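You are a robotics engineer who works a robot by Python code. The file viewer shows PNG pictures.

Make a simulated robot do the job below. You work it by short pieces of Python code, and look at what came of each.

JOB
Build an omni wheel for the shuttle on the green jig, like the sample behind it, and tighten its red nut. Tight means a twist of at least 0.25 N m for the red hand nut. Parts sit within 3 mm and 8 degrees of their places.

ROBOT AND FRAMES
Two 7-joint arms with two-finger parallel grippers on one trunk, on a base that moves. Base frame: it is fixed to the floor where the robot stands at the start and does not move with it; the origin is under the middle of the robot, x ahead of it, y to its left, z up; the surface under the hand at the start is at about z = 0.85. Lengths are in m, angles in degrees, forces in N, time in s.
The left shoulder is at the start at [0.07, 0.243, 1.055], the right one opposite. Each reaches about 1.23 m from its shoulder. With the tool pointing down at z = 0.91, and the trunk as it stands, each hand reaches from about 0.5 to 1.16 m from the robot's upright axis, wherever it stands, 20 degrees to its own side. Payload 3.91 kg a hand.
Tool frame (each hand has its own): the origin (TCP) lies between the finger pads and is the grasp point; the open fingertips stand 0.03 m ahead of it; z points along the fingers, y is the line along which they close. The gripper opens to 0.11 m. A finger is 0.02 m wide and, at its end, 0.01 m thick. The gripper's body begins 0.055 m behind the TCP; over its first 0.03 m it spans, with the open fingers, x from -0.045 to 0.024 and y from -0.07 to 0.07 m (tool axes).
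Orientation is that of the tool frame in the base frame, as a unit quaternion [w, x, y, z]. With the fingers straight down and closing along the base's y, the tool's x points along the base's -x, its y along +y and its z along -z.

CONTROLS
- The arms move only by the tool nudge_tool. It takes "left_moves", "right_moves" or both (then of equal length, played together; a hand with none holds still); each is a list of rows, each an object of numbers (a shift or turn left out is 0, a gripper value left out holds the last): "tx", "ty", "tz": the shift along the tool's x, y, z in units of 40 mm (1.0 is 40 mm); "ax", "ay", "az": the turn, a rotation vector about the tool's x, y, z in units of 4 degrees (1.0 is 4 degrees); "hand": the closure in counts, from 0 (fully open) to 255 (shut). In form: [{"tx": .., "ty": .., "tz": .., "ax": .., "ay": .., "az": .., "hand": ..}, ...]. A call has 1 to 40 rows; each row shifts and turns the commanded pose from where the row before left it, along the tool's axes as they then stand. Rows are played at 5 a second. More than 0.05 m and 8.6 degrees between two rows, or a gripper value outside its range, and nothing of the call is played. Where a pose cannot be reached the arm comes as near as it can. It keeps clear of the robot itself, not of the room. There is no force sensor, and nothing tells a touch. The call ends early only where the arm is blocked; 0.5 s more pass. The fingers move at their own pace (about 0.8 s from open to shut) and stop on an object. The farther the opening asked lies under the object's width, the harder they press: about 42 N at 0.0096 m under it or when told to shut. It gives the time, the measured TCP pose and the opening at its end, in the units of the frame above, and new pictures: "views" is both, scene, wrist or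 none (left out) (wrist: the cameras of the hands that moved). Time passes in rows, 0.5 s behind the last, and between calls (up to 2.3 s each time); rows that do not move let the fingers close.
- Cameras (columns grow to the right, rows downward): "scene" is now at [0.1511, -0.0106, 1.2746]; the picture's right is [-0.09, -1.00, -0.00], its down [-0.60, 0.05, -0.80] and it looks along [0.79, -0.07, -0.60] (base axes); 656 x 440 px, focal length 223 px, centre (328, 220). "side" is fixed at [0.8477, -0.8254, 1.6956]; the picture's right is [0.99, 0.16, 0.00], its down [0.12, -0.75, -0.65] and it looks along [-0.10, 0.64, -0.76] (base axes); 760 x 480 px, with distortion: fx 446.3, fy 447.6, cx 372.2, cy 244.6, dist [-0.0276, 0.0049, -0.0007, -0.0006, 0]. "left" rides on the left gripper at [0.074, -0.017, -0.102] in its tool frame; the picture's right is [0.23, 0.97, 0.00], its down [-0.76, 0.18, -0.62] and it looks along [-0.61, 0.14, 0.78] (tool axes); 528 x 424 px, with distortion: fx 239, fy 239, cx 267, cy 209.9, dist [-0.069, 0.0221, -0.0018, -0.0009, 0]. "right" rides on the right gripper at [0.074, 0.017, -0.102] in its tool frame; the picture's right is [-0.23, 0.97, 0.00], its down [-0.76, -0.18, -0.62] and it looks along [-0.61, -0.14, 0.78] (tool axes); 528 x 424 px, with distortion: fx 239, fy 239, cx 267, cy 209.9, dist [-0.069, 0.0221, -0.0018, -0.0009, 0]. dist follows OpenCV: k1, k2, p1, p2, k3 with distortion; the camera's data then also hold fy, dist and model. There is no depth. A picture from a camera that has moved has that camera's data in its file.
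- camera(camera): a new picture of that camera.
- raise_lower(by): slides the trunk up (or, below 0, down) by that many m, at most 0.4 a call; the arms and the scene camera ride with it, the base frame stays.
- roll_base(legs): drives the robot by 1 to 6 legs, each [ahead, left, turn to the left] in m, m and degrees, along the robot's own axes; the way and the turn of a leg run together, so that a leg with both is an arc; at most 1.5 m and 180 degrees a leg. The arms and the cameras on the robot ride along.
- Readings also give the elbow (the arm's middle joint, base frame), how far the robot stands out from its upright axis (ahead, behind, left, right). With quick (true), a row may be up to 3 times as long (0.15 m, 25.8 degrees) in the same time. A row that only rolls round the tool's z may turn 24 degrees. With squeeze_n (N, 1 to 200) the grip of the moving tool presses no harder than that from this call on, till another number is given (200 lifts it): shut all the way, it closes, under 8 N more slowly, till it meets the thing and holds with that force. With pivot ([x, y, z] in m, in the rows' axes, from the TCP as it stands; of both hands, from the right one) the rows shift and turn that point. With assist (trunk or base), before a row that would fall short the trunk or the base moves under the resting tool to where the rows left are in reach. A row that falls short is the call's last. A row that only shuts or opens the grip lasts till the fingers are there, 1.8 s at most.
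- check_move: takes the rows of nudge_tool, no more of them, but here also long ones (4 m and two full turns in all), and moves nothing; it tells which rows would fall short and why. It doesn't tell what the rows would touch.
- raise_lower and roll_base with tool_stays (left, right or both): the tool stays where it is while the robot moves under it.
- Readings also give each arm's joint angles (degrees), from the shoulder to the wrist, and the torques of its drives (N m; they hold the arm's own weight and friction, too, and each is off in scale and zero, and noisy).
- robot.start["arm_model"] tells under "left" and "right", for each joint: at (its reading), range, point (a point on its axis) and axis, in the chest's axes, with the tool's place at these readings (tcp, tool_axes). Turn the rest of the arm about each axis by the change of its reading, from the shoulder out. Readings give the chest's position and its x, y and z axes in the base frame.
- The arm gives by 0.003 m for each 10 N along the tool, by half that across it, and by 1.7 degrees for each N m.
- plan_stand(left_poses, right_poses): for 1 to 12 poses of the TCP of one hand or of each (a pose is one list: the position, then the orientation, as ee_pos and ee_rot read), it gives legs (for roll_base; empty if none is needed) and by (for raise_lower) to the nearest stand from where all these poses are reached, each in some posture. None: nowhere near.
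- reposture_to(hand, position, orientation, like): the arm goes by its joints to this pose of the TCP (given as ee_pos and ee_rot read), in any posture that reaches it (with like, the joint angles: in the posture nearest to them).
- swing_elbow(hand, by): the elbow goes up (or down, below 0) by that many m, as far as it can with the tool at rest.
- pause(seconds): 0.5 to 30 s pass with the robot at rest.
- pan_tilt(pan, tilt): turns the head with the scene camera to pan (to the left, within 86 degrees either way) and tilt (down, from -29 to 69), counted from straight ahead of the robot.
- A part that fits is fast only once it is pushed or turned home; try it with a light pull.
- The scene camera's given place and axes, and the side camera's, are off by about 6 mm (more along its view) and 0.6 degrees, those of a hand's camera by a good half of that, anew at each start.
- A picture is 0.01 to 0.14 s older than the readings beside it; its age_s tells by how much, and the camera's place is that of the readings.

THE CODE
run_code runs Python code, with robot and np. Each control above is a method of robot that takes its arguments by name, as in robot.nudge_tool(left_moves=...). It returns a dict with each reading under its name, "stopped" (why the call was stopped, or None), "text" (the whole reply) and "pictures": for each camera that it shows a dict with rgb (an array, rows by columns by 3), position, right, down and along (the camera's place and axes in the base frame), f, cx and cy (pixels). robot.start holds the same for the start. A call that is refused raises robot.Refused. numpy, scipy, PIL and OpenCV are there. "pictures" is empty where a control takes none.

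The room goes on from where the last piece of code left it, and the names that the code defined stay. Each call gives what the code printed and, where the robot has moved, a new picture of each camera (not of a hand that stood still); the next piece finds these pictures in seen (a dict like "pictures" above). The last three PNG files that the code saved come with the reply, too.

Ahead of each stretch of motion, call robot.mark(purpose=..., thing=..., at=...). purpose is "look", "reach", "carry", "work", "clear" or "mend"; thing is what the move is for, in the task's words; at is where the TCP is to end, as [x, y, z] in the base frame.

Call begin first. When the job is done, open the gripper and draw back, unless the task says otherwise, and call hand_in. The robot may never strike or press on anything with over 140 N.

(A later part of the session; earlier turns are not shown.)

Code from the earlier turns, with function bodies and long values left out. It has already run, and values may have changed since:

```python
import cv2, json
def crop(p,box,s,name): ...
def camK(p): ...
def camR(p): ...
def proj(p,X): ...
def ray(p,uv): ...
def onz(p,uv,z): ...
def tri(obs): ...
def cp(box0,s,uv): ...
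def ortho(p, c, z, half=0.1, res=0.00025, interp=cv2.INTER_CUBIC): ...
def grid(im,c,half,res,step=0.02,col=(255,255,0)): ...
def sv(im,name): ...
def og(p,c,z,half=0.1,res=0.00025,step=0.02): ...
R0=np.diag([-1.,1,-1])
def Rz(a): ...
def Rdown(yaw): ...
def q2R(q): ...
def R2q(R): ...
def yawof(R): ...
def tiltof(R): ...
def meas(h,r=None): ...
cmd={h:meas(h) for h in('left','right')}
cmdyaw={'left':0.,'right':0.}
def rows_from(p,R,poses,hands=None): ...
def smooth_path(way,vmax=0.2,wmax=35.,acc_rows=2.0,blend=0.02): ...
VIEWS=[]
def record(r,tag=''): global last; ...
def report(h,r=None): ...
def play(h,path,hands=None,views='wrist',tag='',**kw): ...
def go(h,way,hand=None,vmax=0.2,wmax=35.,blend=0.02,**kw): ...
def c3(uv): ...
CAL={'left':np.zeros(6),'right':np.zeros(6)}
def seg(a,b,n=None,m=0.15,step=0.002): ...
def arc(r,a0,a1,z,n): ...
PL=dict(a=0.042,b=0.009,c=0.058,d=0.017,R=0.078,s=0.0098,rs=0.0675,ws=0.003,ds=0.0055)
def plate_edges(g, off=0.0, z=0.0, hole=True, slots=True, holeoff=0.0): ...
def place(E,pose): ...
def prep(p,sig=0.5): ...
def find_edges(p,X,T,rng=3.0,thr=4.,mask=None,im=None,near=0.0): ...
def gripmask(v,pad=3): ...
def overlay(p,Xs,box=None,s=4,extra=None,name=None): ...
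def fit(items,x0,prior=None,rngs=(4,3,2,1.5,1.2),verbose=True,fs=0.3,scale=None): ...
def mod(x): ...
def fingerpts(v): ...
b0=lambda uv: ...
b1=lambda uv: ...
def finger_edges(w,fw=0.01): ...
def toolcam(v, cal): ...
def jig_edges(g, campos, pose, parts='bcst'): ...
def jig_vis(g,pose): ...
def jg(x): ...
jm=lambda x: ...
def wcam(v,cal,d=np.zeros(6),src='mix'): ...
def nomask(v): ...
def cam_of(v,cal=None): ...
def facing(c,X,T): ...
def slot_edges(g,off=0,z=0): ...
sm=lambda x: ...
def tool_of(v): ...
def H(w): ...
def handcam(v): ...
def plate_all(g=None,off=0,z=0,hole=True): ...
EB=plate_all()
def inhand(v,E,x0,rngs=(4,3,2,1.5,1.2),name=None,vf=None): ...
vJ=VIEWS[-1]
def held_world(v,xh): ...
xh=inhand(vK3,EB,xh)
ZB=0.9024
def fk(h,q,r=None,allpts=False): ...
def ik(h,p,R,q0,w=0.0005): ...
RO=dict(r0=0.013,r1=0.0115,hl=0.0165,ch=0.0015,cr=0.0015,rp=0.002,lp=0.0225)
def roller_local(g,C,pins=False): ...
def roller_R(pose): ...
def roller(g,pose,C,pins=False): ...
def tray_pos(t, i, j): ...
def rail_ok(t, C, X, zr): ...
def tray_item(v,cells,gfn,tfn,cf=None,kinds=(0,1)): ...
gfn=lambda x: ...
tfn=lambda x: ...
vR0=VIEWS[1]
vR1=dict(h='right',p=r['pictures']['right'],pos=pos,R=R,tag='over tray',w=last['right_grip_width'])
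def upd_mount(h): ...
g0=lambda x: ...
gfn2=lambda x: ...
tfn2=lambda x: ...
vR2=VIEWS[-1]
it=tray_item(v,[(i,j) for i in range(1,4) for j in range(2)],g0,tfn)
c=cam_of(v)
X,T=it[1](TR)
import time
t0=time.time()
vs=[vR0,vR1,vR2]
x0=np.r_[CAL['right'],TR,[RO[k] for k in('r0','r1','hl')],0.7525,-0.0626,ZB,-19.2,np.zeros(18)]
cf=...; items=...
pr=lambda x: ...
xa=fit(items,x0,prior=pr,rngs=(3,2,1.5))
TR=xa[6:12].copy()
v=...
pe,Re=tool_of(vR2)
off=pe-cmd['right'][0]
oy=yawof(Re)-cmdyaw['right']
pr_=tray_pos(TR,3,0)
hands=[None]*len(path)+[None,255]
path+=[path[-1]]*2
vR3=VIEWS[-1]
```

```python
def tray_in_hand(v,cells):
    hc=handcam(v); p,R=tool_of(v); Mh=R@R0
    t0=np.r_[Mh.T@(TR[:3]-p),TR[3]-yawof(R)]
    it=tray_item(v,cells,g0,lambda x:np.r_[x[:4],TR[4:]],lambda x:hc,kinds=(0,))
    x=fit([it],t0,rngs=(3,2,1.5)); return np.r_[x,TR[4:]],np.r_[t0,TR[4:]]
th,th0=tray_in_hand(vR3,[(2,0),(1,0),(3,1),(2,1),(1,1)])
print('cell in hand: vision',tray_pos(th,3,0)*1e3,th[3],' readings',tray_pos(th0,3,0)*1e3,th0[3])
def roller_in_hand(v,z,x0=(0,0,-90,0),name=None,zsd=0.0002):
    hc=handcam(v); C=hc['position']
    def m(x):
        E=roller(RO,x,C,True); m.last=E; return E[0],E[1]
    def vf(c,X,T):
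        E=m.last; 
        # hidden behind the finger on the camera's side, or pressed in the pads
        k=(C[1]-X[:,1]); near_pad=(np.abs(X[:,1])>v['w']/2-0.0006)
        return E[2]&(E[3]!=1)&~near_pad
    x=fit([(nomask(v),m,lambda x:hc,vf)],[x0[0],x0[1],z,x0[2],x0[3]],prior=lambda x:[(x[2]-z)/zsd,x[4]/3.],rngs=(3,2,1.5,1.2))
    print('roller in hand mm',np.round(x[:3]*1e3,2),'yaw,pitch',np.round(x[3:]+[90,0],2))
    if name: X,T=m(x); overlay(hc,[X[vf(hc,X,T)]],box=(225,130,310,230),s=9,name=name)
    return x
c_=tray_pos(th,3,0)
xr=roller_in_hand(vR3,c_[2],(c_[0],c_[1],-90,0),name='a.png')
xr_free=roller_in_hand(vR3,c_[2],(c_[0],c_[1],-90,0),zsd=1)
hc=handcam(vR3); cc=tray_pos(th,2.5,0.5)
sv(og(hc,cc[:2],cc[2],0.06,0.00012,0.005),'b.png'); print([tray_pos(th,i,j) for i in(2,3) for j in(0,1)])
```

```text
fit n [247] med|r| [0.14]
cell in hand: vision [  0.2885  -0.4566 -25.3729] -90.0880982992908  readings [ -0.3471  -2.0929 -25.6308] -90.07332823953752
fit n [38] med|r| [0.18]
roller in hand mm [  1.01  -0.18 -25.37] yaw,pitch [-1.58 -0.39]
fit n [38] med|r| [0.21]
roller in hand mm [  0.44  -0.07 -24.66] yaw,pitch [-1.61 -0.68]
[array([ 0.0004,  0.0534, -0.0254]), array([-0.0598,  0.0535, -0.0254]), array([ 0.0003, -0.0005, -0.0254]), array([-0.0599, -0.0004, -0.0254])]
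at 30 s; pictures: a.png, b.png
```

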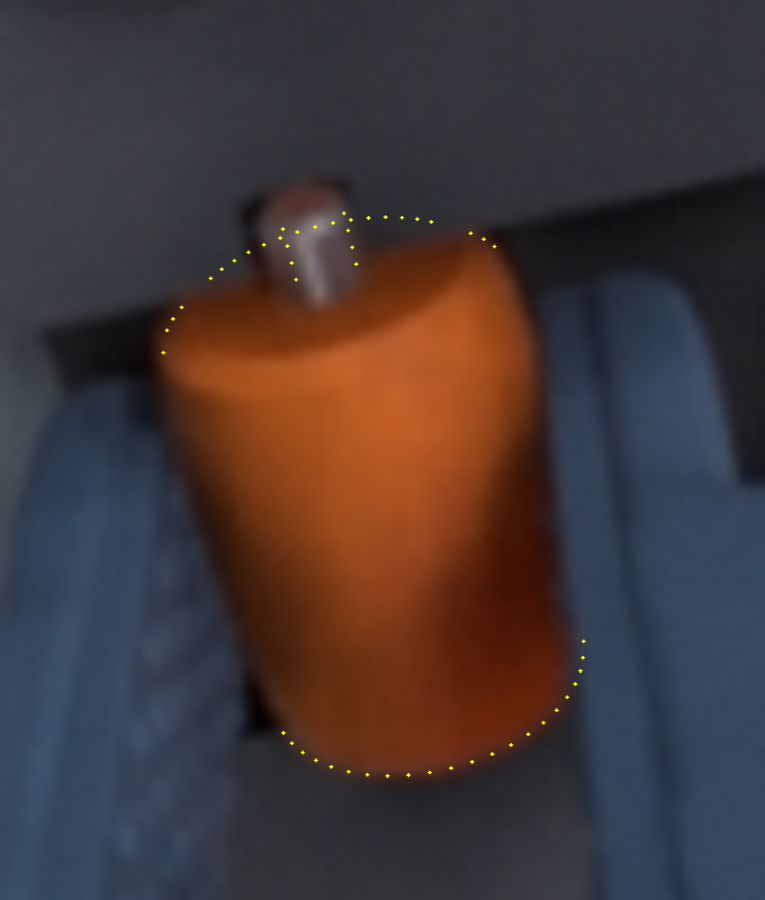

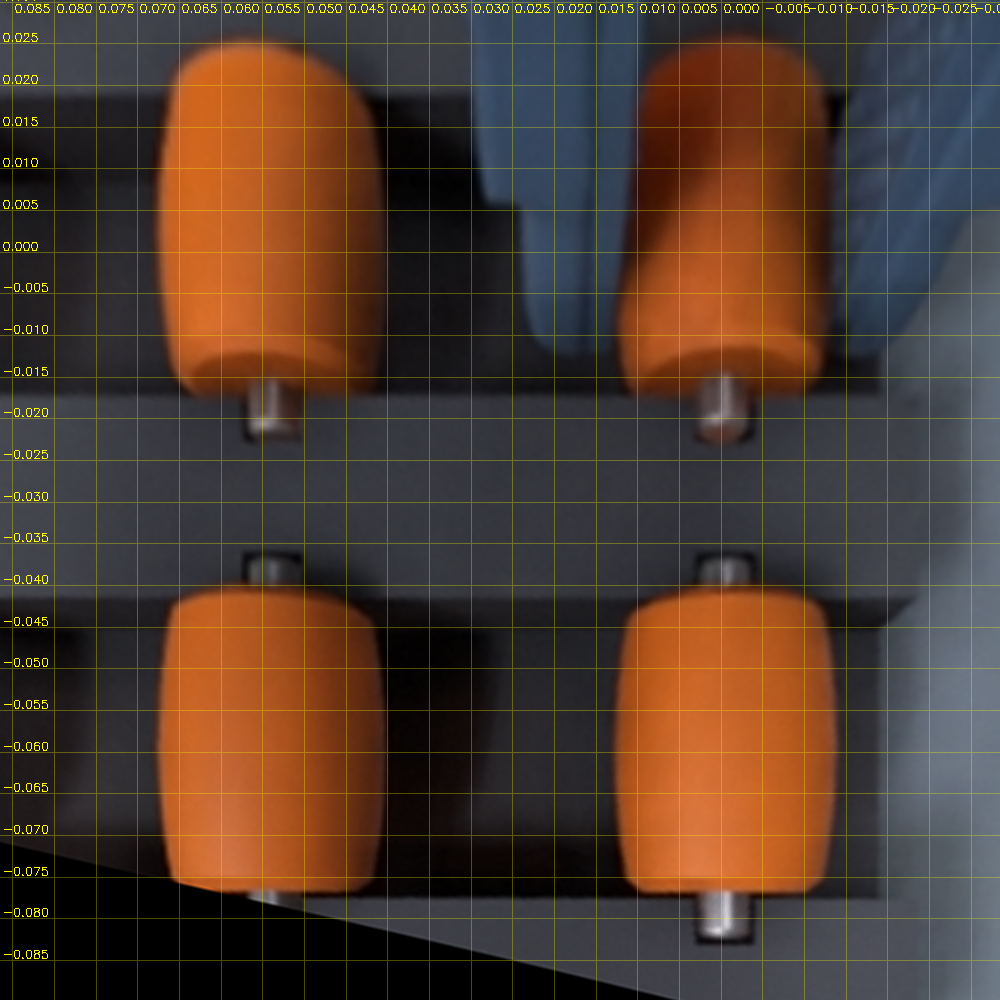

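```python
RO.update(rp=0.0029,lp=0.0225)
WP=np.array([0.7527,-0.0618,0.9027,-19.35])
def pocket(WP,phi,rs=0.0702): return np.r_[WP[:2]+rs*np.array([np.cos(np.radians(WP[3]+phi)),np.sin(np.radians(WP[3]+phi))]),WP[2]]
pk=pocket(WP,0); OFF=np.array([0.0,0.0,-0.0002])
robot.mark(purpose='carry',thing='roller 1',at=[float(pk[0]),float(pk[1]),0.924])
p0=cmd['right'][0]; y0=cmdyaw['right']; tg=pk+[0,0,0.0252+0.017]-OFF
r=go('right',[(np.r_[p0[:2],0.965],y0),(np.r_[tg[:2],0.972],WP[3]+90),(tg,WP[3]+90)],blend=[0.035,0.02],tag='roller 1 hover')
vR4=VIEWS[-1]; crop(vR4['p'],(170,70,430,270),5,'a.png')
```

```text
right t 33.0 stop None pos [ 0.8187 -0.0872  0.946 ] yaw 70.78 tilt [-0.03 -0.16] err mm [-0.23 -2.14  0.9 ] w 0.0239
   q [93.6, 33.2, -85.2, 94.9, 92.9, -96.3, -8.8] tau [52.87, 0.72, 20.48, -1.28, 0.04, 0.42, 0.12]
at 33 s; pictures: scene, right, side, a.png
```

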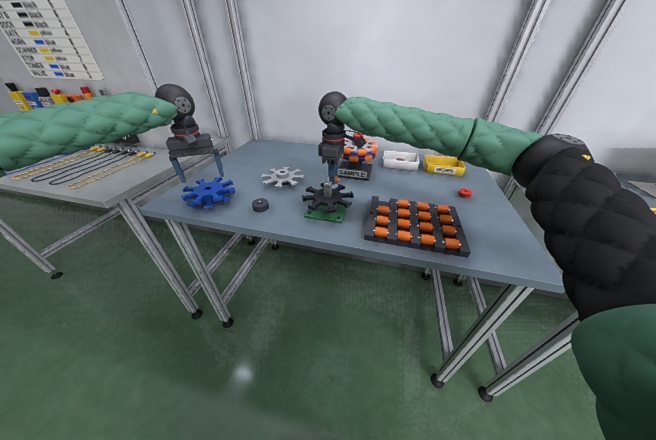

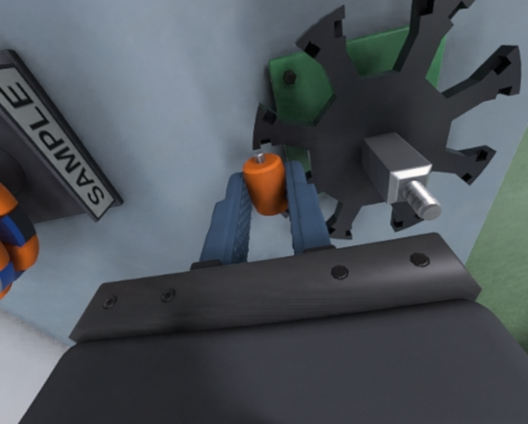

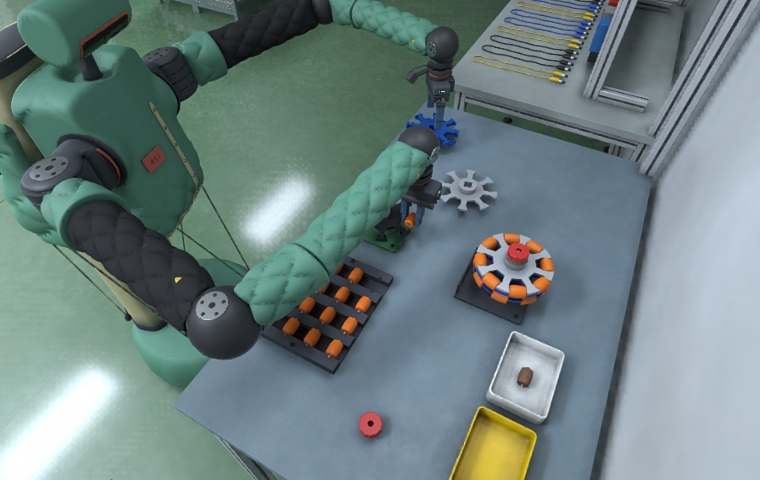

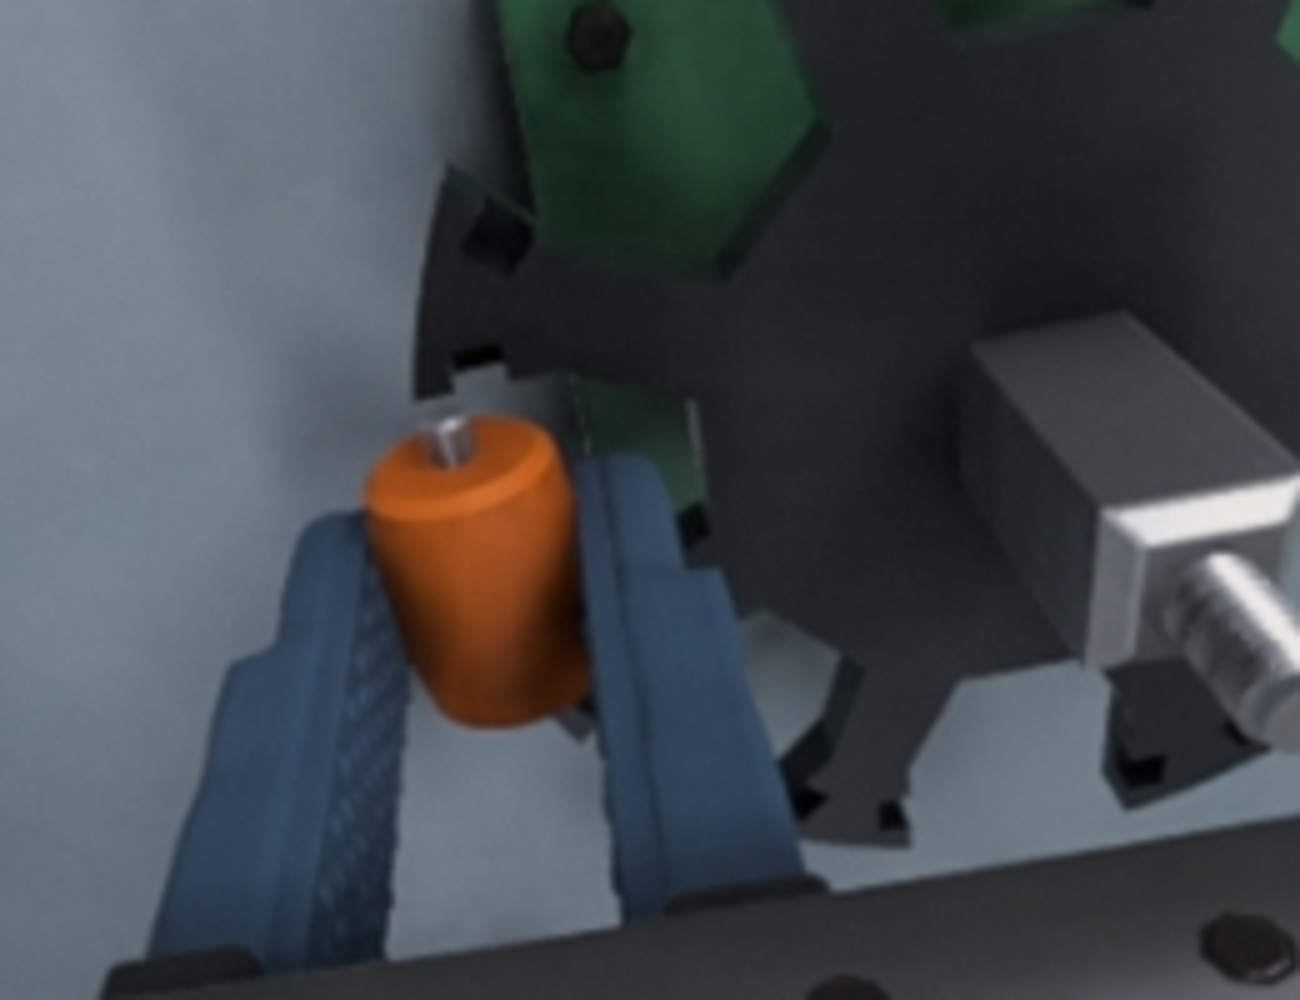

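```python
def orange_mask(p,pad=3):
    im=p['rgb'].astype(int); m=(im[...,0]>im[...,2]+35)&(im[...,0]>1.25*im[...,1])
    return cv2.dilate(m.astype(np.uint8),np.ones((2*pad+1,2*pad+1),np.uint8))>0
def inmask(c,X,m):
    uv=proj(c,X); Hh,W=m.shape
    return m[np.clip(uv[:,1].round().astype(int),0,Hh-1),np.clip(uv[:,0].round().astype(int),0,W-1)]
def plate_item(v,cf,pf,off=0.,thick=0.010,zshaft=0.962-0.9027,g=None,bottom=True):
    g=g or PL
    top=plate_edges(g,off,0,hole=False); bot=plate_edges(g,off,-thick,hole=False); sl=slot_edges(g,off,0)
    n=len(top[0]); E=(np.vstack([top[0],bot[0],sl[0]]),np.vstack([top[1],bot[1],sl[1]]))
    om=orange_mask(v['p'])
    def m(x):
        m.pose=pf(x); return place(E,m.pose)
    def vf(c,X,T):
        C=c['position']; f=np.c_[T[:n,1],-T[:n,0]]; f=(f*(C[:2]-X[:n,:2])).sum(1)>0
        ut,ub=proj(c,X[:n]),proj(c,X[n:2*n]); tt=proj(c,X[:n]+T[:n]*1e-4)-ut; tt/=np.linalg.norm(tt,axis=1,keepdims=True)
        wpx=np.abs((ub-ut)[:,0]*tt[:,1]-(ub-ut)[:,1]*tt[:,0])
        ok=np.r_[(~f)|(wpx>3.5),f&bottom,np.ones(len(X)-2*n,bool)]
        # hidden behind the shaft
        o=np.array(m.pose[:3]); zz=np.linspace(0,zshaft,25)+o[2]
        k=(zz[None,:]-X[:,2:3])/(C[2]-X[:,2:3]); Q=X[:,None,:2]+(C[:2]-X[:,:2])[:,None,:]*k[...,None]
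        ok&=np.linalg.norm(Q-o[:2],axis=2).min(1)>0.016
        return ok&~inmask(c,X,om)
    return (v,m,cf,vf)
def plate_in_hand(v,WP,off=0.,name=None,**kw):
    hc=handcam(v); p,R=tool_of(v); Mh=R@R0
    x0=np.r_[Mh.T@(WP[:3]-p),WP[3]-yawof(R),0,0]
    it=plate_item(v,lambda x:hc,lambda x:x,off,**kw)
    x=fit([it],x0,prior=lambda x:[x[4]/0.5,x[5]/0.5],rngs=(4,3,2,1.5,1.2))
    print('plate in world',p+Mh@x[:3],np.round(x[3]+yawof(R),2),'tilts',np.round(x[4:],2))
    if name: X,T=it[1](x); ok=it[3](hc,X,T)&~inmask(hc,X,v['mask']); overlay(hc,[X[ok]],s=None,name=name)
    return x
xp=plate_in_hand(vR4,WP,name='a.png')
def pocket_in_hand(xp,phi,rs=0.0702): 
    return place((np.array([[rs*np.cos(np.radians(phi)),rs*np.sin(np.radians(phi)),0]]),np.zeros((1,3))),xp)[0][0]
print('pocket in hand',pocket_in_hand(xp,0)*1e3,xp[3])
def roller_in_hand(v,z,x0=(0,0,-90,0),name=None,zsd=0.0002,shape=False):
    hc=handcam(v); C=hc['position']
    def m(x):
        g=dict(RO,**dict(zip(['r1','hl','ch','cr'],x[5:]))) if shape else RO
        E=roller(g,x[:5],C,True); m.last=E; return E[0],E[1]
    def vf(c,X,T):
        E=m.last; near_pad=(X[:,1]>v['w']/2-0.0012)|(X[:,1]<-v['w']/2-0.0003)
        ok=E[2]&~near_pad
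        # the rim behind the near pin
        pin=proj(hc,np.array([[-s,0,X[:,2].mean()] for s in np.linspace(0.017,0.023,5)])+[X[:,0].mean(),0,0]); uv=proj(hc,X)
        dd=np.linalg.norm(uv[:,None]-pin[None],axis=2).min(1)
        return ok&((dd>7.5)|(E[3]==2))
    s0=[RO[k] for k in ['r1','hl','ch','cr']] if shape else []
    x=fit([(nomask(v),m,lambda x:hc,vf)],[x0[0],x0[1],z,x0[2],x0[3]]+s0,prior=lambda x:np.r_[(x[2]-z)/zsd,x[4]/3.,(x[5:]-s0)/0.001],rngs=(2.5,1.5,1.2,1.0))
    print('roller in hand mm',np.round(x[:3]*1e3,2),'yaw,pitch',np.round(x[3:5]+[90,0],2),x[5:]*1e3)
    if name: X,T=m(x); overlay(hc,[X[vf(hc,X,T)]],box=(225,130,310,230),s=9,name=name)
    return x
xr=roller_in_hand(vR4,-0.02537,(0.0003,0,-90,0),name='b.png')
xr2=roller_in_hand(vR4,-0.02537,(0.0003,0,-90,0),shape=True,name='c.png')
xr3=roller_in_hand(vR4,-0.02537,(0.0003,0,-90,0),zsd=1)
```

```text
fit n [298] med|r| [0.1]
plate in world [ 0.7501 -0.0606  0.9019] -19.57 tilts [ 0.19 -0.09]
pocket in hand [  1.7752   3.3113 -43.0143] -90.35975876735735
fit n [91] med|r| [0.09]
roller in hand mm [  0.64  -0.03 -25.35] yaw,pitch [0.35 0.72] []
fit n [96] med|r| [0.09]
roller in hand mm [  0.71  -0.04 -25.37] yaw,pitch [0.27 0.43] [11.539  16.8329  1.5499  1.9339]
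fit n [93] med|r| [0.09]
roller in hand mm [  0.44   0.05 -25.02] yaw,pitch [0.4  0.65] []
at 33 s; pictures: a.png, b.png, c.png
```

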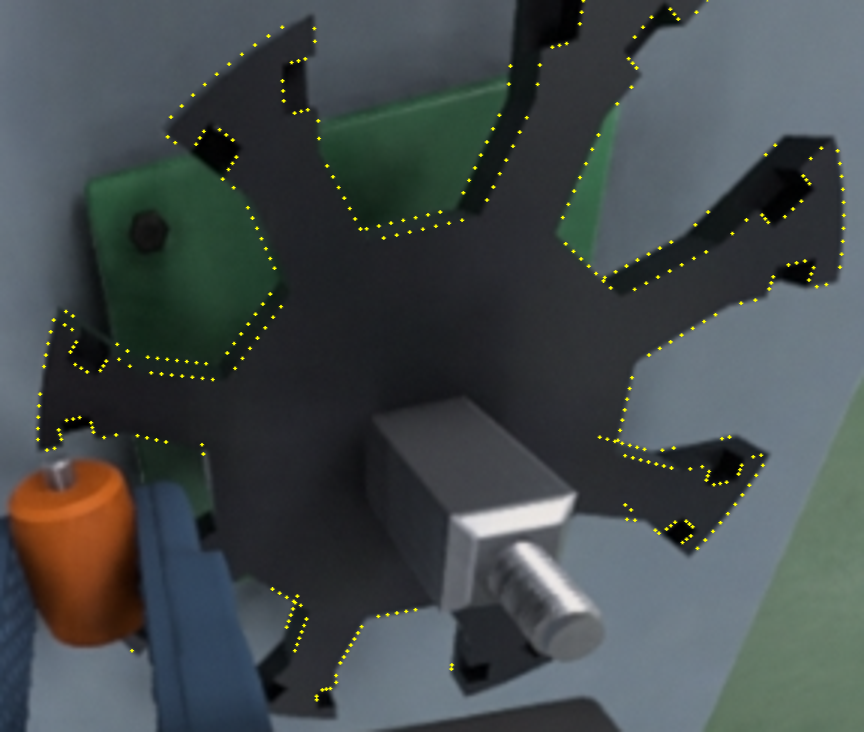

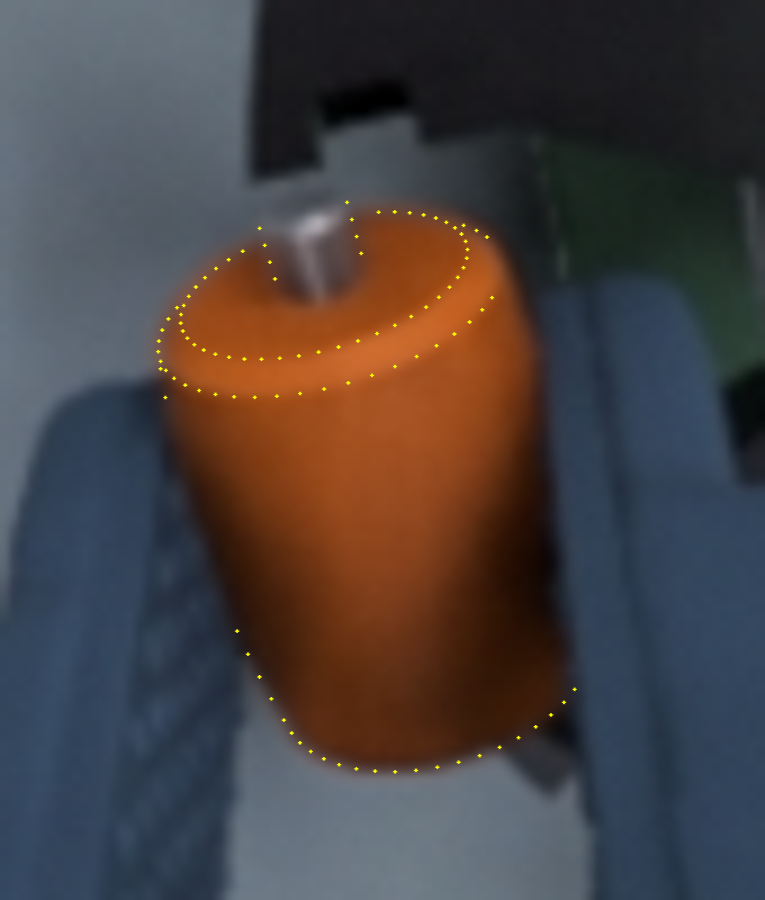

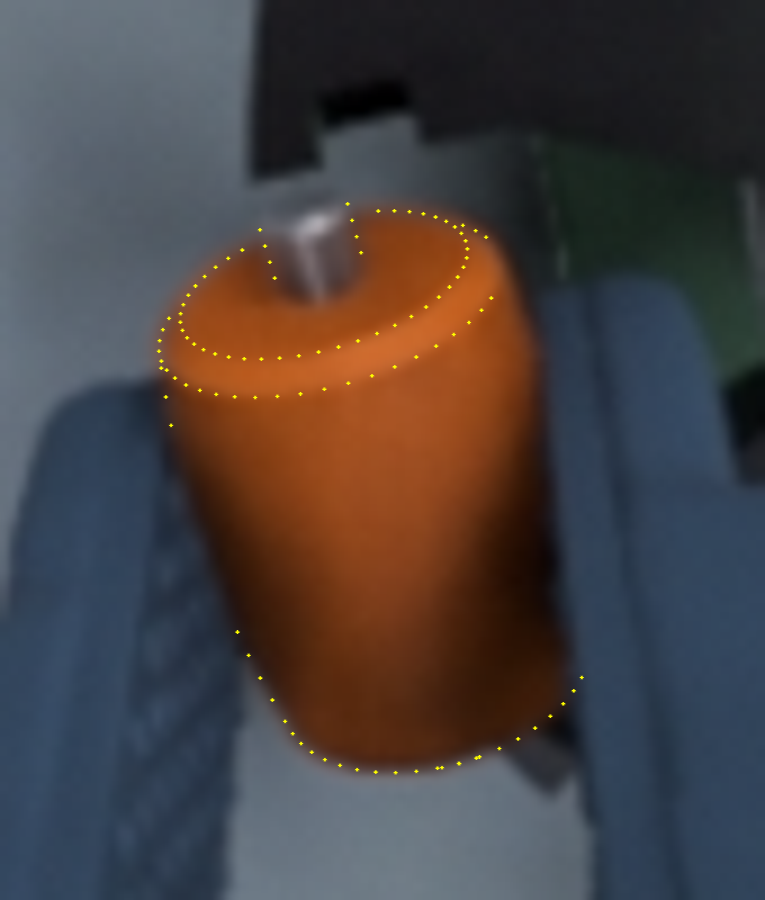

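```python
for k in PL: PL[k]*=0.996
EB=plate_all(); RO.update(hl=0.01675)
xp=plate_in_hand(vR4,WP); pkh=pocket_in_hand(xp,0,PL['rs']); print(PL['rs'],pkh*1e3)
def align_delta(v,pkh,xr,above):
    # world shift that brings the roller's centre 'above' over the pocket's top
    p,R=tool_of(v); Mh=cmd[v['h']][1]@R0
    return Mh@(pkh-xr[:3])+[0,0,above]
d=align_delta(vR4,pkh,xr,0.004); dy=((xp[3]-xr[3])+22.5)%45-22.5; print(d*1e3,dy)
p0=cmd['right'][0]; y0=cmdyaw['right']
r=go('right',[(p0+[d[0],d[1],-0.003],y0+dy),(p0+d,y0+dy)],vmax=0.035,blend=0.002,tag='roller 1 mouth')
vR5=VIEWS[-1]
xp=plate_in_hand(vR5,WP); xr=roller_in_hand(vR5,-0.0253,(0.0006,0,-90,0)); pkh=pocket_in_hand(xp,0,PL['rs']); print((pkh-xr[:3])*1e3,xp[3]-xr[3])
crop(vR5['p'],(215,115,335,235),8,'a.png')
```

```text
fit n [298] med|r| [0.1]
plate in world [ 0.7502 -0.061   0.9025] -19.58 tilts [ 0.19 -0.1 ]
0.07021361233079362 [  1.4595   3.0812 -42.4403]
[ -2.6649   1.8011 -13.0881] -0.7092950228118582
right t 34.5 stop None pos [ 0.8157 -0.0843  0.9321] yaw 69.96 tilt [-0.03 -0.16] err mm [-0.57 -1.04  0.09] w 0.0239
   q [93.0, 33.3, -85.8, 95.5, 92.5, -95.4, -7.6] tau [53.69, 1.06, 20.23, -1.36, -0.02, 0.44, 0.12]
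fit n [242] med|r| [0.1]
plate in world [ 0.75   -0.0603  0.9026] -19.25 tilts [ 0.09 -0.03]
fit n [91] med|r| [0.13]
roller in hand mm [  0.67  -0.06 -25.31] yaw,pitch [0.44 0.72] []
[-0.189  -0.1283 -3.8008] 0.38543356125826733
at 35 s; pictures: scene, right, side, a.png
```

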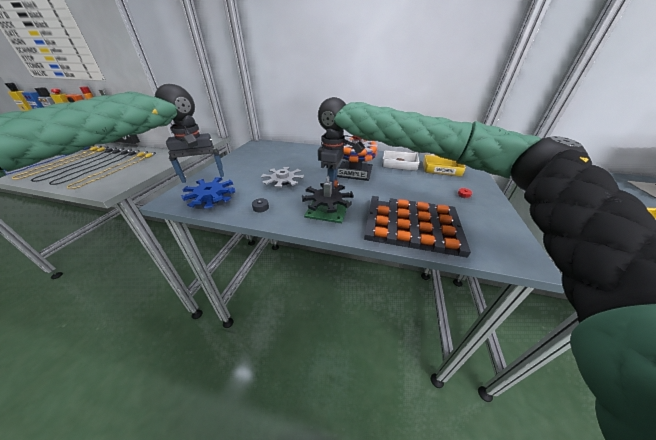

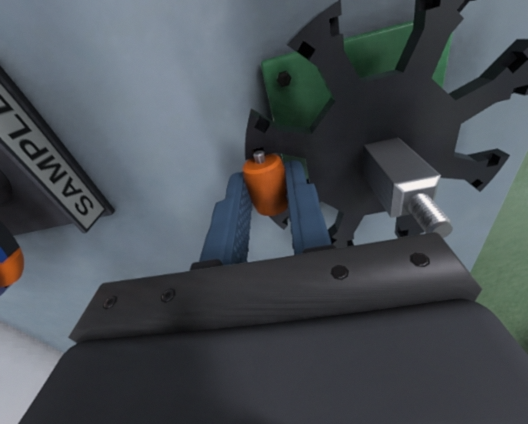

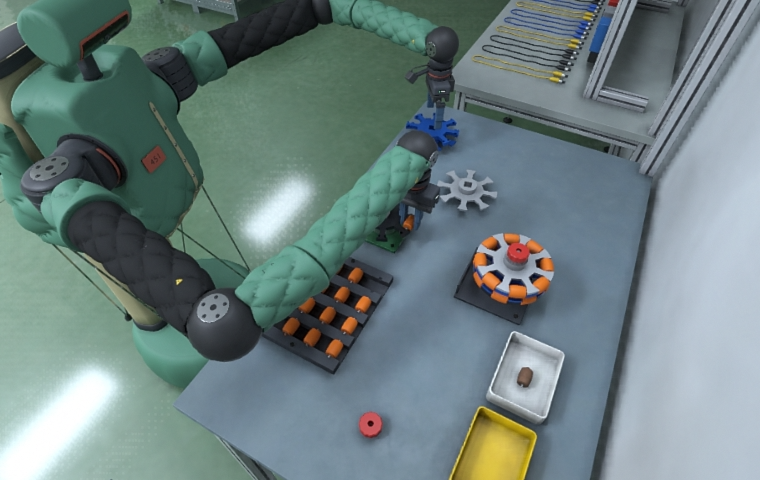

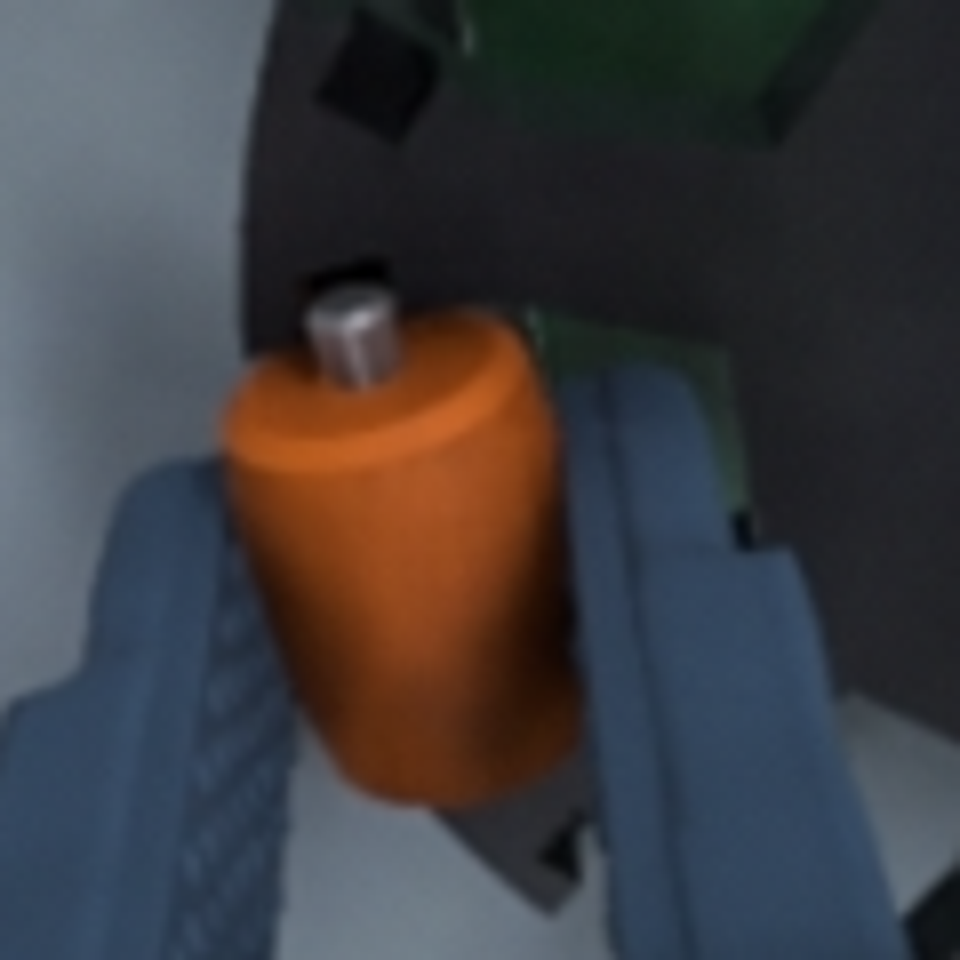

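```python
def slot_floor(g,dep):
    E=[]; d=g['d']; r0,r1=g['rs']-g['ws'],g['rs']+g['ws']
    for k in range(8):
        M=Rz(45*k)
        for a,b in(((r0,d),(r1,d)),((r1,-d),(r0,-d))):
            p_,t_=seg(a+(-dep,),b+(-dep,),5,0.2); E.append((p_@M.T,t_@M.T))
    return np.vstack([e[0] for e in E]),np.vstack([e[1] for e in E])
xh=inhand(vJ,EB,xh); hcJ=handcam(vJ)
def facing2(c,X,T):
    n=np.c_[T[:,1],-T[:,0]]; d=c['position'][:2]-X[:,:2]
    return (n*d).sum(1)/np.abs(c['position'][2]-X[:,2])>0.4
dep=fit([(vJ,lambda x:place(slot_floor(PL,x[0]),xh),lambda x:hcJ,facing2)],[0.0065],rngs=(1.2,1)); print('slot depth',dep)
d=align_delta(vR5,pkh,xr,-(dep[0]-0.003)+0.0002); print(d*1e3)
p0=cmd['right'][0]; y0=cmdyaw['right']
r=go('right',[(p0+d,y0+0.2)],vmax=0.025,tag='roller 1 seat')
vR6=VIEWS[-1]
xp=plate_in_hand(vR6,WP); xr=roller_in_hand(vR6,-0.0253,(0.0006,0,-90,0)); pkh=pocket_in_hand(xp,0,PL['rs']); print((pkh-xr[:3])*1e3,xp[3]-xr[3])
crop(vR6['p'],(215,115,335,235),8,'a.png')
```

```text
fit n [258] med|r| [0.09]
in hand mm [  1.24   0.35 -19.44] yaw,tilts [ 0.19  0.22 -0.4 ]
fit n [10] med|r| [0.02]
slot depth [0.0065]
[ 0.0557 -0.2215 -7.0553]
right t 35.7 stop None pos [ 0.8169 -0.0842  0.9245] yaw 69.96 tilt [-0.03 -0.16] err mm [ 0.57 -0.72 -0.46] w 0.0239
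   q [92.5, 33.3, -85.9, 95.5, 92.1, -95.0, -7.6] tau [51.92, 0.61, 19.0, -1.59, -0.06, 0.32, 0.22]
fit n [225] med|r| [0.1]
plate in world [ 0.751  -0.0601  0.9031] -19.23 tilts [0.6  0.01]
fit n [74] med|r| [0.14]
roller in hand mm [  0.66  -0.05 -25.3 ] yaw,pitch [0.39 0.75] []
[-0.1863 -0.0039  2.8775] 0.40667254543960496
at 36 s; pictures: scene, right, side, a.png
```

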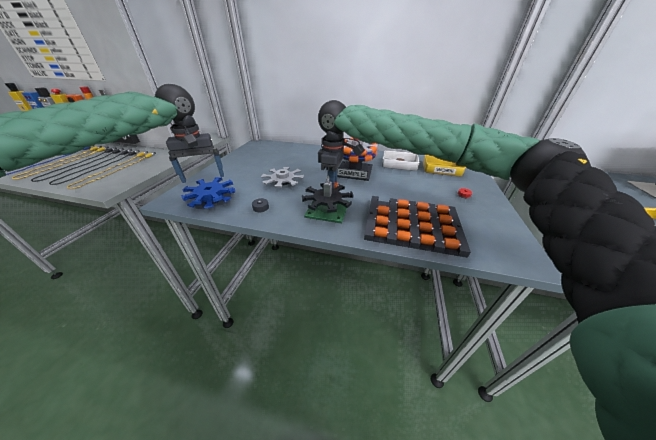

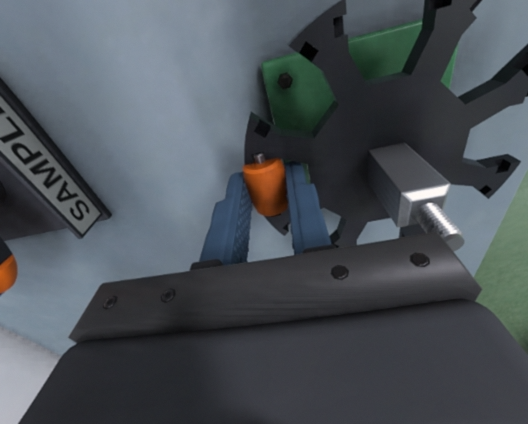

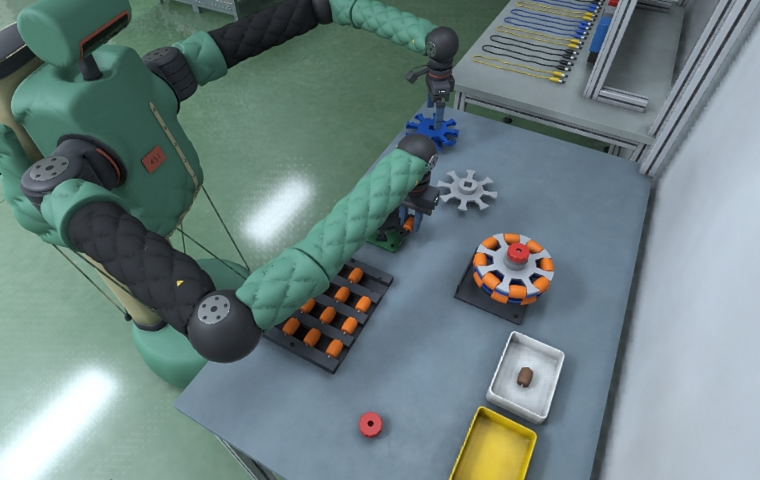

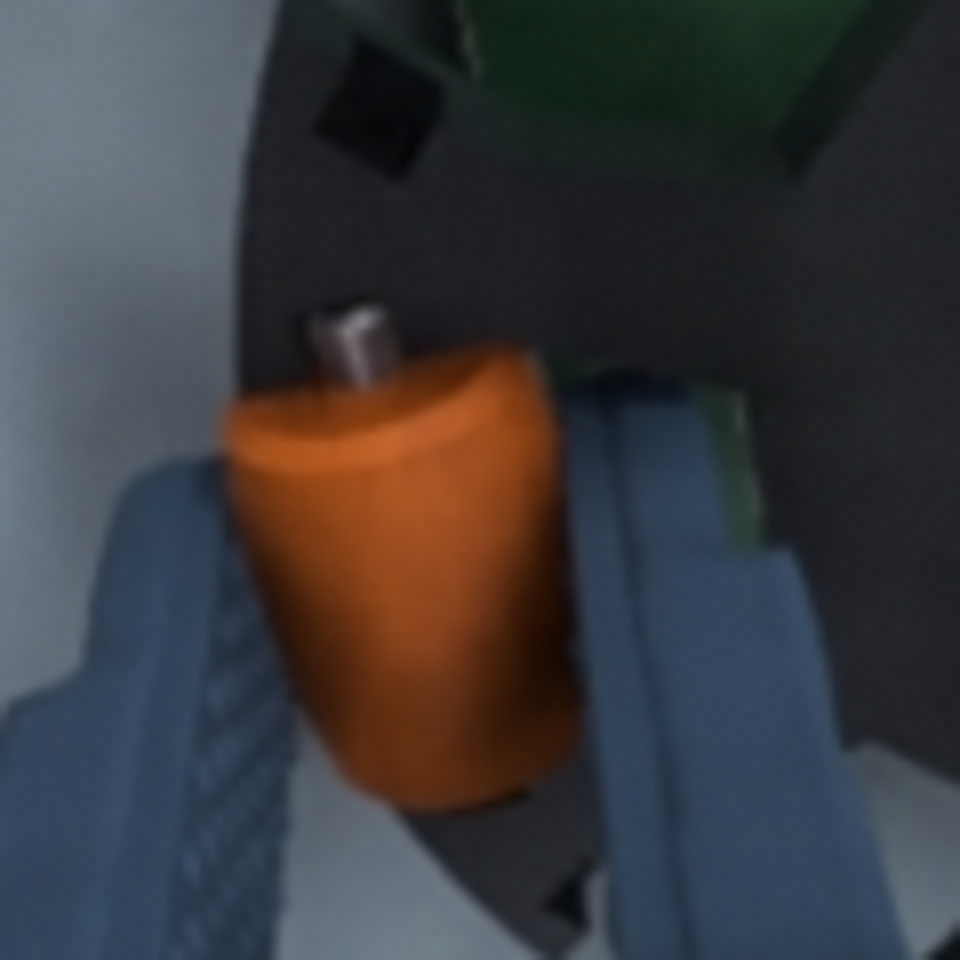

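```python
def cmd_pose_of(v,xhand):
    # a pose seen in the hand's frame, in the frame of my commands
    p,R=v['cmd']; return np.r_[p+R@R0@xhand[:3],xhand[3]+yawof(R)]
_record=record
def record(r,tag=''):
    n=len(VIEWS); _record(r,tag)
    for v in VIEWS[n:]: v['cmd']=cmd[v['h']]
vR6['cmd']=cmd['right']
WC=cmd_pose_of(vR6,xp); WC[2]=0.9026-0.0003; print('wheel in command frame',WC)
TC=TR.copy(); TC[:3]+=(tray_pos(TR,3,0)+[0,0,0.025]-off)+Rz(70.2)@np.array([0.0003,-0.0005,-0.0254])-tray_pos(TR,3,0); print(TC)
INH=np.array([0.0003,0,-0.0252])
left_cells={(i,j) for i in range(4) for j in range(4)}-{(3,0)}
def segdist(a,b,c):
    a,b,c=a[:2],b[:2],c[:2]; t=np.clip((c-a)@(b-a)/((b-a)@(b-a)),0,1); return np.linalg.norm(a+t*(b-a)-c)
def travel_z(a,b,ztop):
    z=ztop+0.010+0.038+0.018
    return max(z,1.02) if segdist(a,b,WC)<0.056 else z
def release_and_fetch(cell,n,ztop):
    p0=cmd['right'][0]; y0=cmdyaw['right']
    yaw=TC[3]+90; tg=tray_pos(TC,*cell)-Rz(yaw)@np.array([0,0,-0.0252])
    robot.mark(purpose='clear',thing='roller %d'%(n-1),at=[float(p0[0]),float(p0[1]),float(p0[2]+0.04)])
    zt=travel_z(p0,tg,ztop)
    way=[(p0,y0),(np.r_[p0[:2],zt+0.005],y0),(np.r_[tg[:2],zt-0.012 if zt<1.01 else zt-0.02],yaw),(tg,yaw)]
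    pp=smooth_path(way,vmax=0.22,wmax=40,blend=[0.018,0.04],acc_rows=3)
    path=[(p0,y0)]+pp+[pp[-1]]*2
    hands=[H(0.0297)]+[None]*(len(pp)+1)+[255]
    k=next(i for i,q in enumerate(path) if q[0][2]>p0[2]+0.022); hands[k+1]=H(0.037)
    robot.mark(purpose='reach',thing='roller %d'%n,at=[float(a) for a in tg])
    r=play('right',path,hands,tag='grip roller %d'%n,squeeze_n=20)
    left_cells.discard(cell)
    return VIEWS[-1]
def check_grasp(v,cell):
    global TC
    hc=handcam(v); p,R=v['cmd']; Mh=R@R0
    t0=np.r_[Mh.T@(TC[:3]-p),TC[3]-yawof(R),TC[4:]]
    cells=[c for c in left_cells if (lambda u:15<u[0]<515 and 15<u[1]<215)(proj(hc,tray_pos(t0,*c))[0])]
    if len(cells)>=2:
        it=tray_item(v,cells,g0,lambda x:np.r_[x[:4],TR[4:]],lambda x:hc,kinds=(0,))
        x=fit([it],t0[:4],prior=lambda x:(x-t0[:4])/[0.005,0.005,0.003,0.5],rngs=(4,3,2,1.5)); t=np.r_[x,TR[4:]]
    else: t=t0
    c=tray_pos(t,*cell); print('cell in hand',np.round(c*1e3,2),round(t[3]+90,2),'from',len(cells))
    TC[:3]+=0.7*Mh@(c-tray_pos(t0,*cell))
    return c
v=release_and_fetch((2,0),2,WC[2]); c_=check_grasp(v,(2,0))
```

```text
wheel in command frame [  0.7502  -0.0601   0.9023 -19.0655]
[  0.6532  -0.3075   0.8663 -19.8745   0.0539   0.0601]
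right t 40.1 stop None pos [ 0.7087 -0.2336  0.8915] yaw 70.21 tilt [-0.25 -0.04] err mm [-0.5  -1.76  0.03] w 0.0239
   q [89.1, 52.9, -85.4, 113.9, 91.0, -93.7, -9.0] tau [42.47, 1.26, 19.45, -3.06, -0.78, 0.86, 0.15]
fit n [302] med|r| [0.22]
cell in hand [  1.21   0.4  -25.04] 0.04 from 6
at 40 s; pictures: scene, right, side
```

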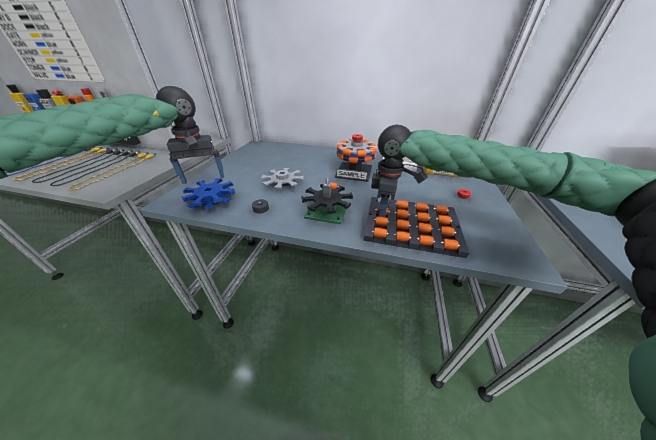

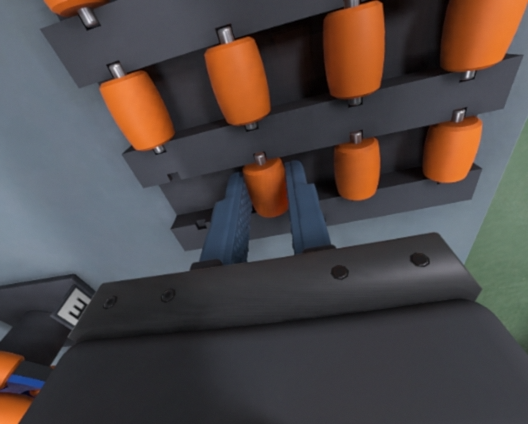

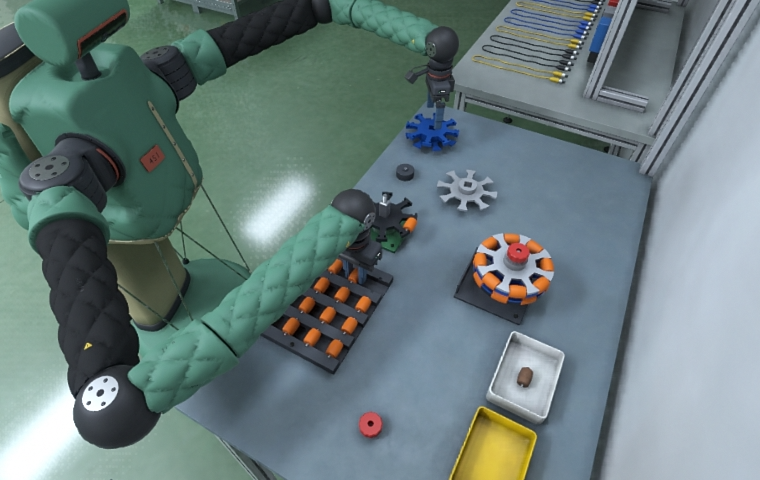

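```python
ST={}
def carry_to(phi,n,c_,off=0.,yaw=None):
    p0=cmd['right'][0]; y0=cmdyaw['right']
    if yaw is None: yaw=(WC[3]+90+phi+50)%180-50
    pk=pocket(WC,phi); inh=np.array([c_[0]+0.0003,0,c_[2]])
    tg=pk+[0,0,0.019]-Rz(yaw)@inh
    robot.mark(purpose='carry',thing='roller %d'%n,at=[float(tg[0]),float(tg[1]),float(tg[2]-0.0216)])
    zt=travel_z(p0,tg,WC[2])
    way=[(p0,y0),(np.r_[p0[:2],zt-0.005],y0),(np.r_[tg[:2],zt+0.005],yaw),(tg,yaw)]
    pp=smooth_path(way,vmax=0.22,wmax=40,blend=[0.04,0.02],acc_rows=3)
    play('right',pp,None,tag='roller %d hover'%n)
    ST.update(phi=phi,n=n,c=c_,off=off,v=VIEWS[-1])
    return measure(VIEWS[-1],'a.png')
def measure(v,name=None,update=True):
    global WC
    hc=handcam(v); p,R=v['cmd']; Mh=R@R0
    x0=np.r_[Mh.T@(WC[:3]-p),WC[3]-yawof(R),0,0]
    it=plate_item(v,lambda x:hc,lambda x:x,ST['off'],zshaft=0.962-WC[2])
    xp=fit([it],x0,prior=lambda x:[x[4]/0.5,x[5]/0.5],rngs=(5,4,3,2,1.5,1.2))
    c_=ST['c']
    xr=roller_in_hand(v,c_[2],(c_[0]+0.0003,0,-90,0),zsd=0.0004)
    pkh=pocket_in_hand(xp,ST['phi'],PL['rs']); dy=((xp[3]+ST['phi']-xr[3])+90)%180-90
    w=cmd_pose_of(v,xp); print('wheel',w,'tilts',np.round(xp[4:],2),' pocket-roller mm',np.round((pkh-xr[:3])*1e3,2),'dyaw',round(dy,2))
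    if update: WC[:2]+=0.4*(w[:2]-WC[:2]); WC[3]+=0.5*(w[3]-WC[3])
    ST.update(xp=xp,xr=xr,pkh=pkh,dy=dy)
    if name:
        X,T=it[1](xp); ok=it[3](hc,X,T)&~inmask(hc,X,v['mask']); E=roller(RO,xr,hc['position'],True)
        overlay(hc,[X[ok],E[0][E[2]][::2]],s=3,name=name)
    return xp,xr
def seat(name='b.png'):
    v=ST['v']; d=align_delta(v,ST['pkh'],ST['xr'],-0.0026); dy=ST['dy']*0.85
    p0=cmd['right'][0]; y0=cmdyaw['right']
    pp=smooth_path([(p0,y0),(p0+[d[0],d[1],-0.005],y0+dy),(p0+d,y0+dy)],vmax=0.035,blend=0.002,acc_rows=1.5)
    play('right',pp,None,tag='roller %d seat'%ST['n'])
    v=VIEWS[-1]; measure(v,None,False)
    crop(v['p'],(215,120,325,230),5,name)
xp,xr=carry_to(45,2,c_)
```

```text
right t 43.3 stop None pos [ 0.8135 -0.0311  0.9458] yaw 115.83 tilt [ 0. -0.] err mm [-0.47 -0.33 -0.54] w 0.0239
   q [92.5, 28.6, -83.9, 93.7, 92.2, -96.7, -50.6] tau [54.65, 1.07, 20.28, -1.5, -0.01, 0.33, 0.13]
fit n [258] med|r| [0.09]
fit n [87] med|r| [0.1]
roller in hand mm [  1.32  -0.06 -24.99] yaw,pitch [0.42 0.27] []
wheel [  0.749   -0.0603   0.9033 -19.8344] tilts [0.15 0.14]  pocket-roller mm [ -0.42   1.22 -18.27] dyaw -1.19
at 43 s; pictures: scene, right, side, a.png
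```

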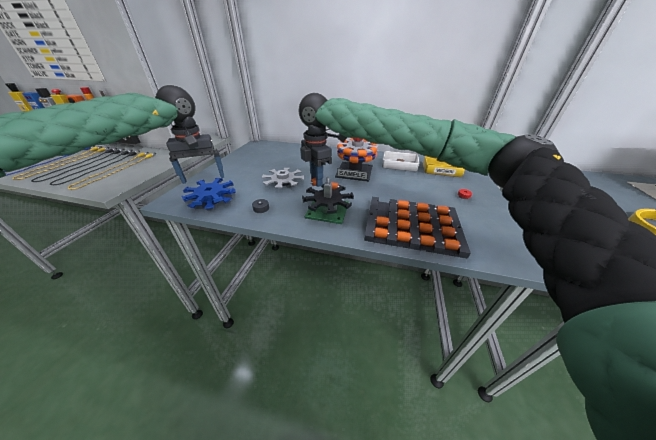

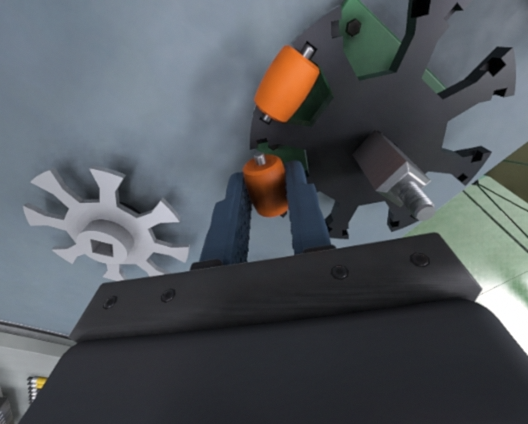

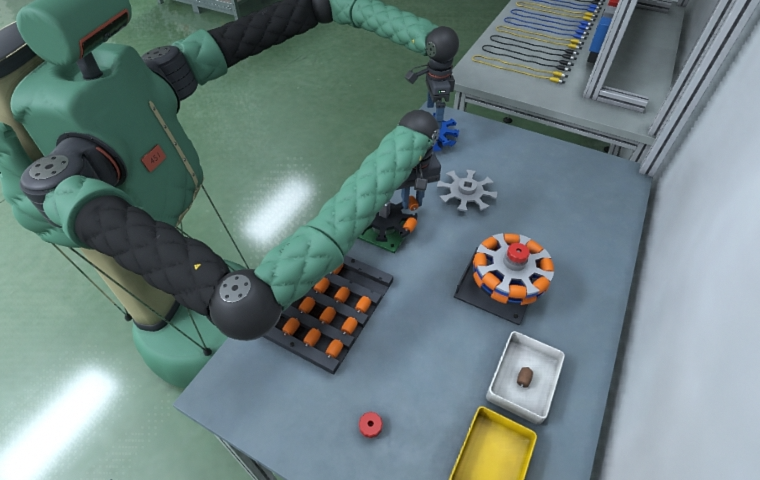

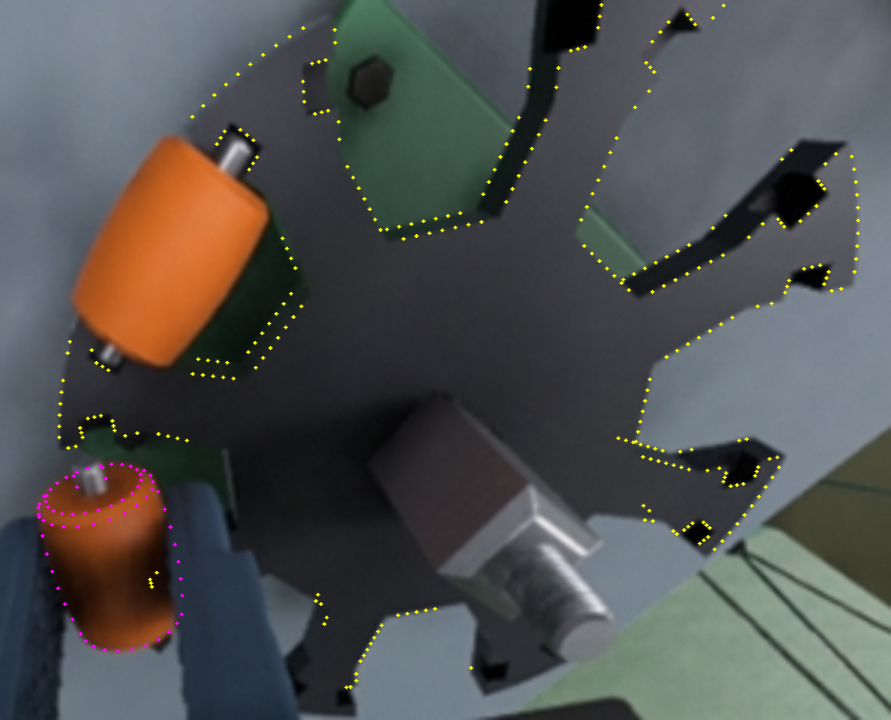

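```python
seat()
```

```text
right t 44.6 stop None pos [ 0.8123 -0.0333  0.9256] yaw 115.16 tilt [-0.16 -0.04] err mm [-0.75 -1.62  0.12] w 0.0239
   q [91.2, 28.8, -84.4, 94.2, 91.0, -95.8, -49.7] tau [54.36, 1.7, 20.22, -1.47, 0.13, 0.37, 0.17]
fit n [238] med|r| [0.1]
fit n [68] med|r| [0.14]
roller in hand mm [  1.6    0.   -25.02] yaw,pitch [0.66 1.29] []
wheel [  0.7493  -0.0594   0.9034 -20.0523] tilts [0.02 0.13]  pocket-roller mm [ 0.11 -0.73  2.92] dyaw -0.64
at 45 s; pictures: scene, right, side, b.png
```

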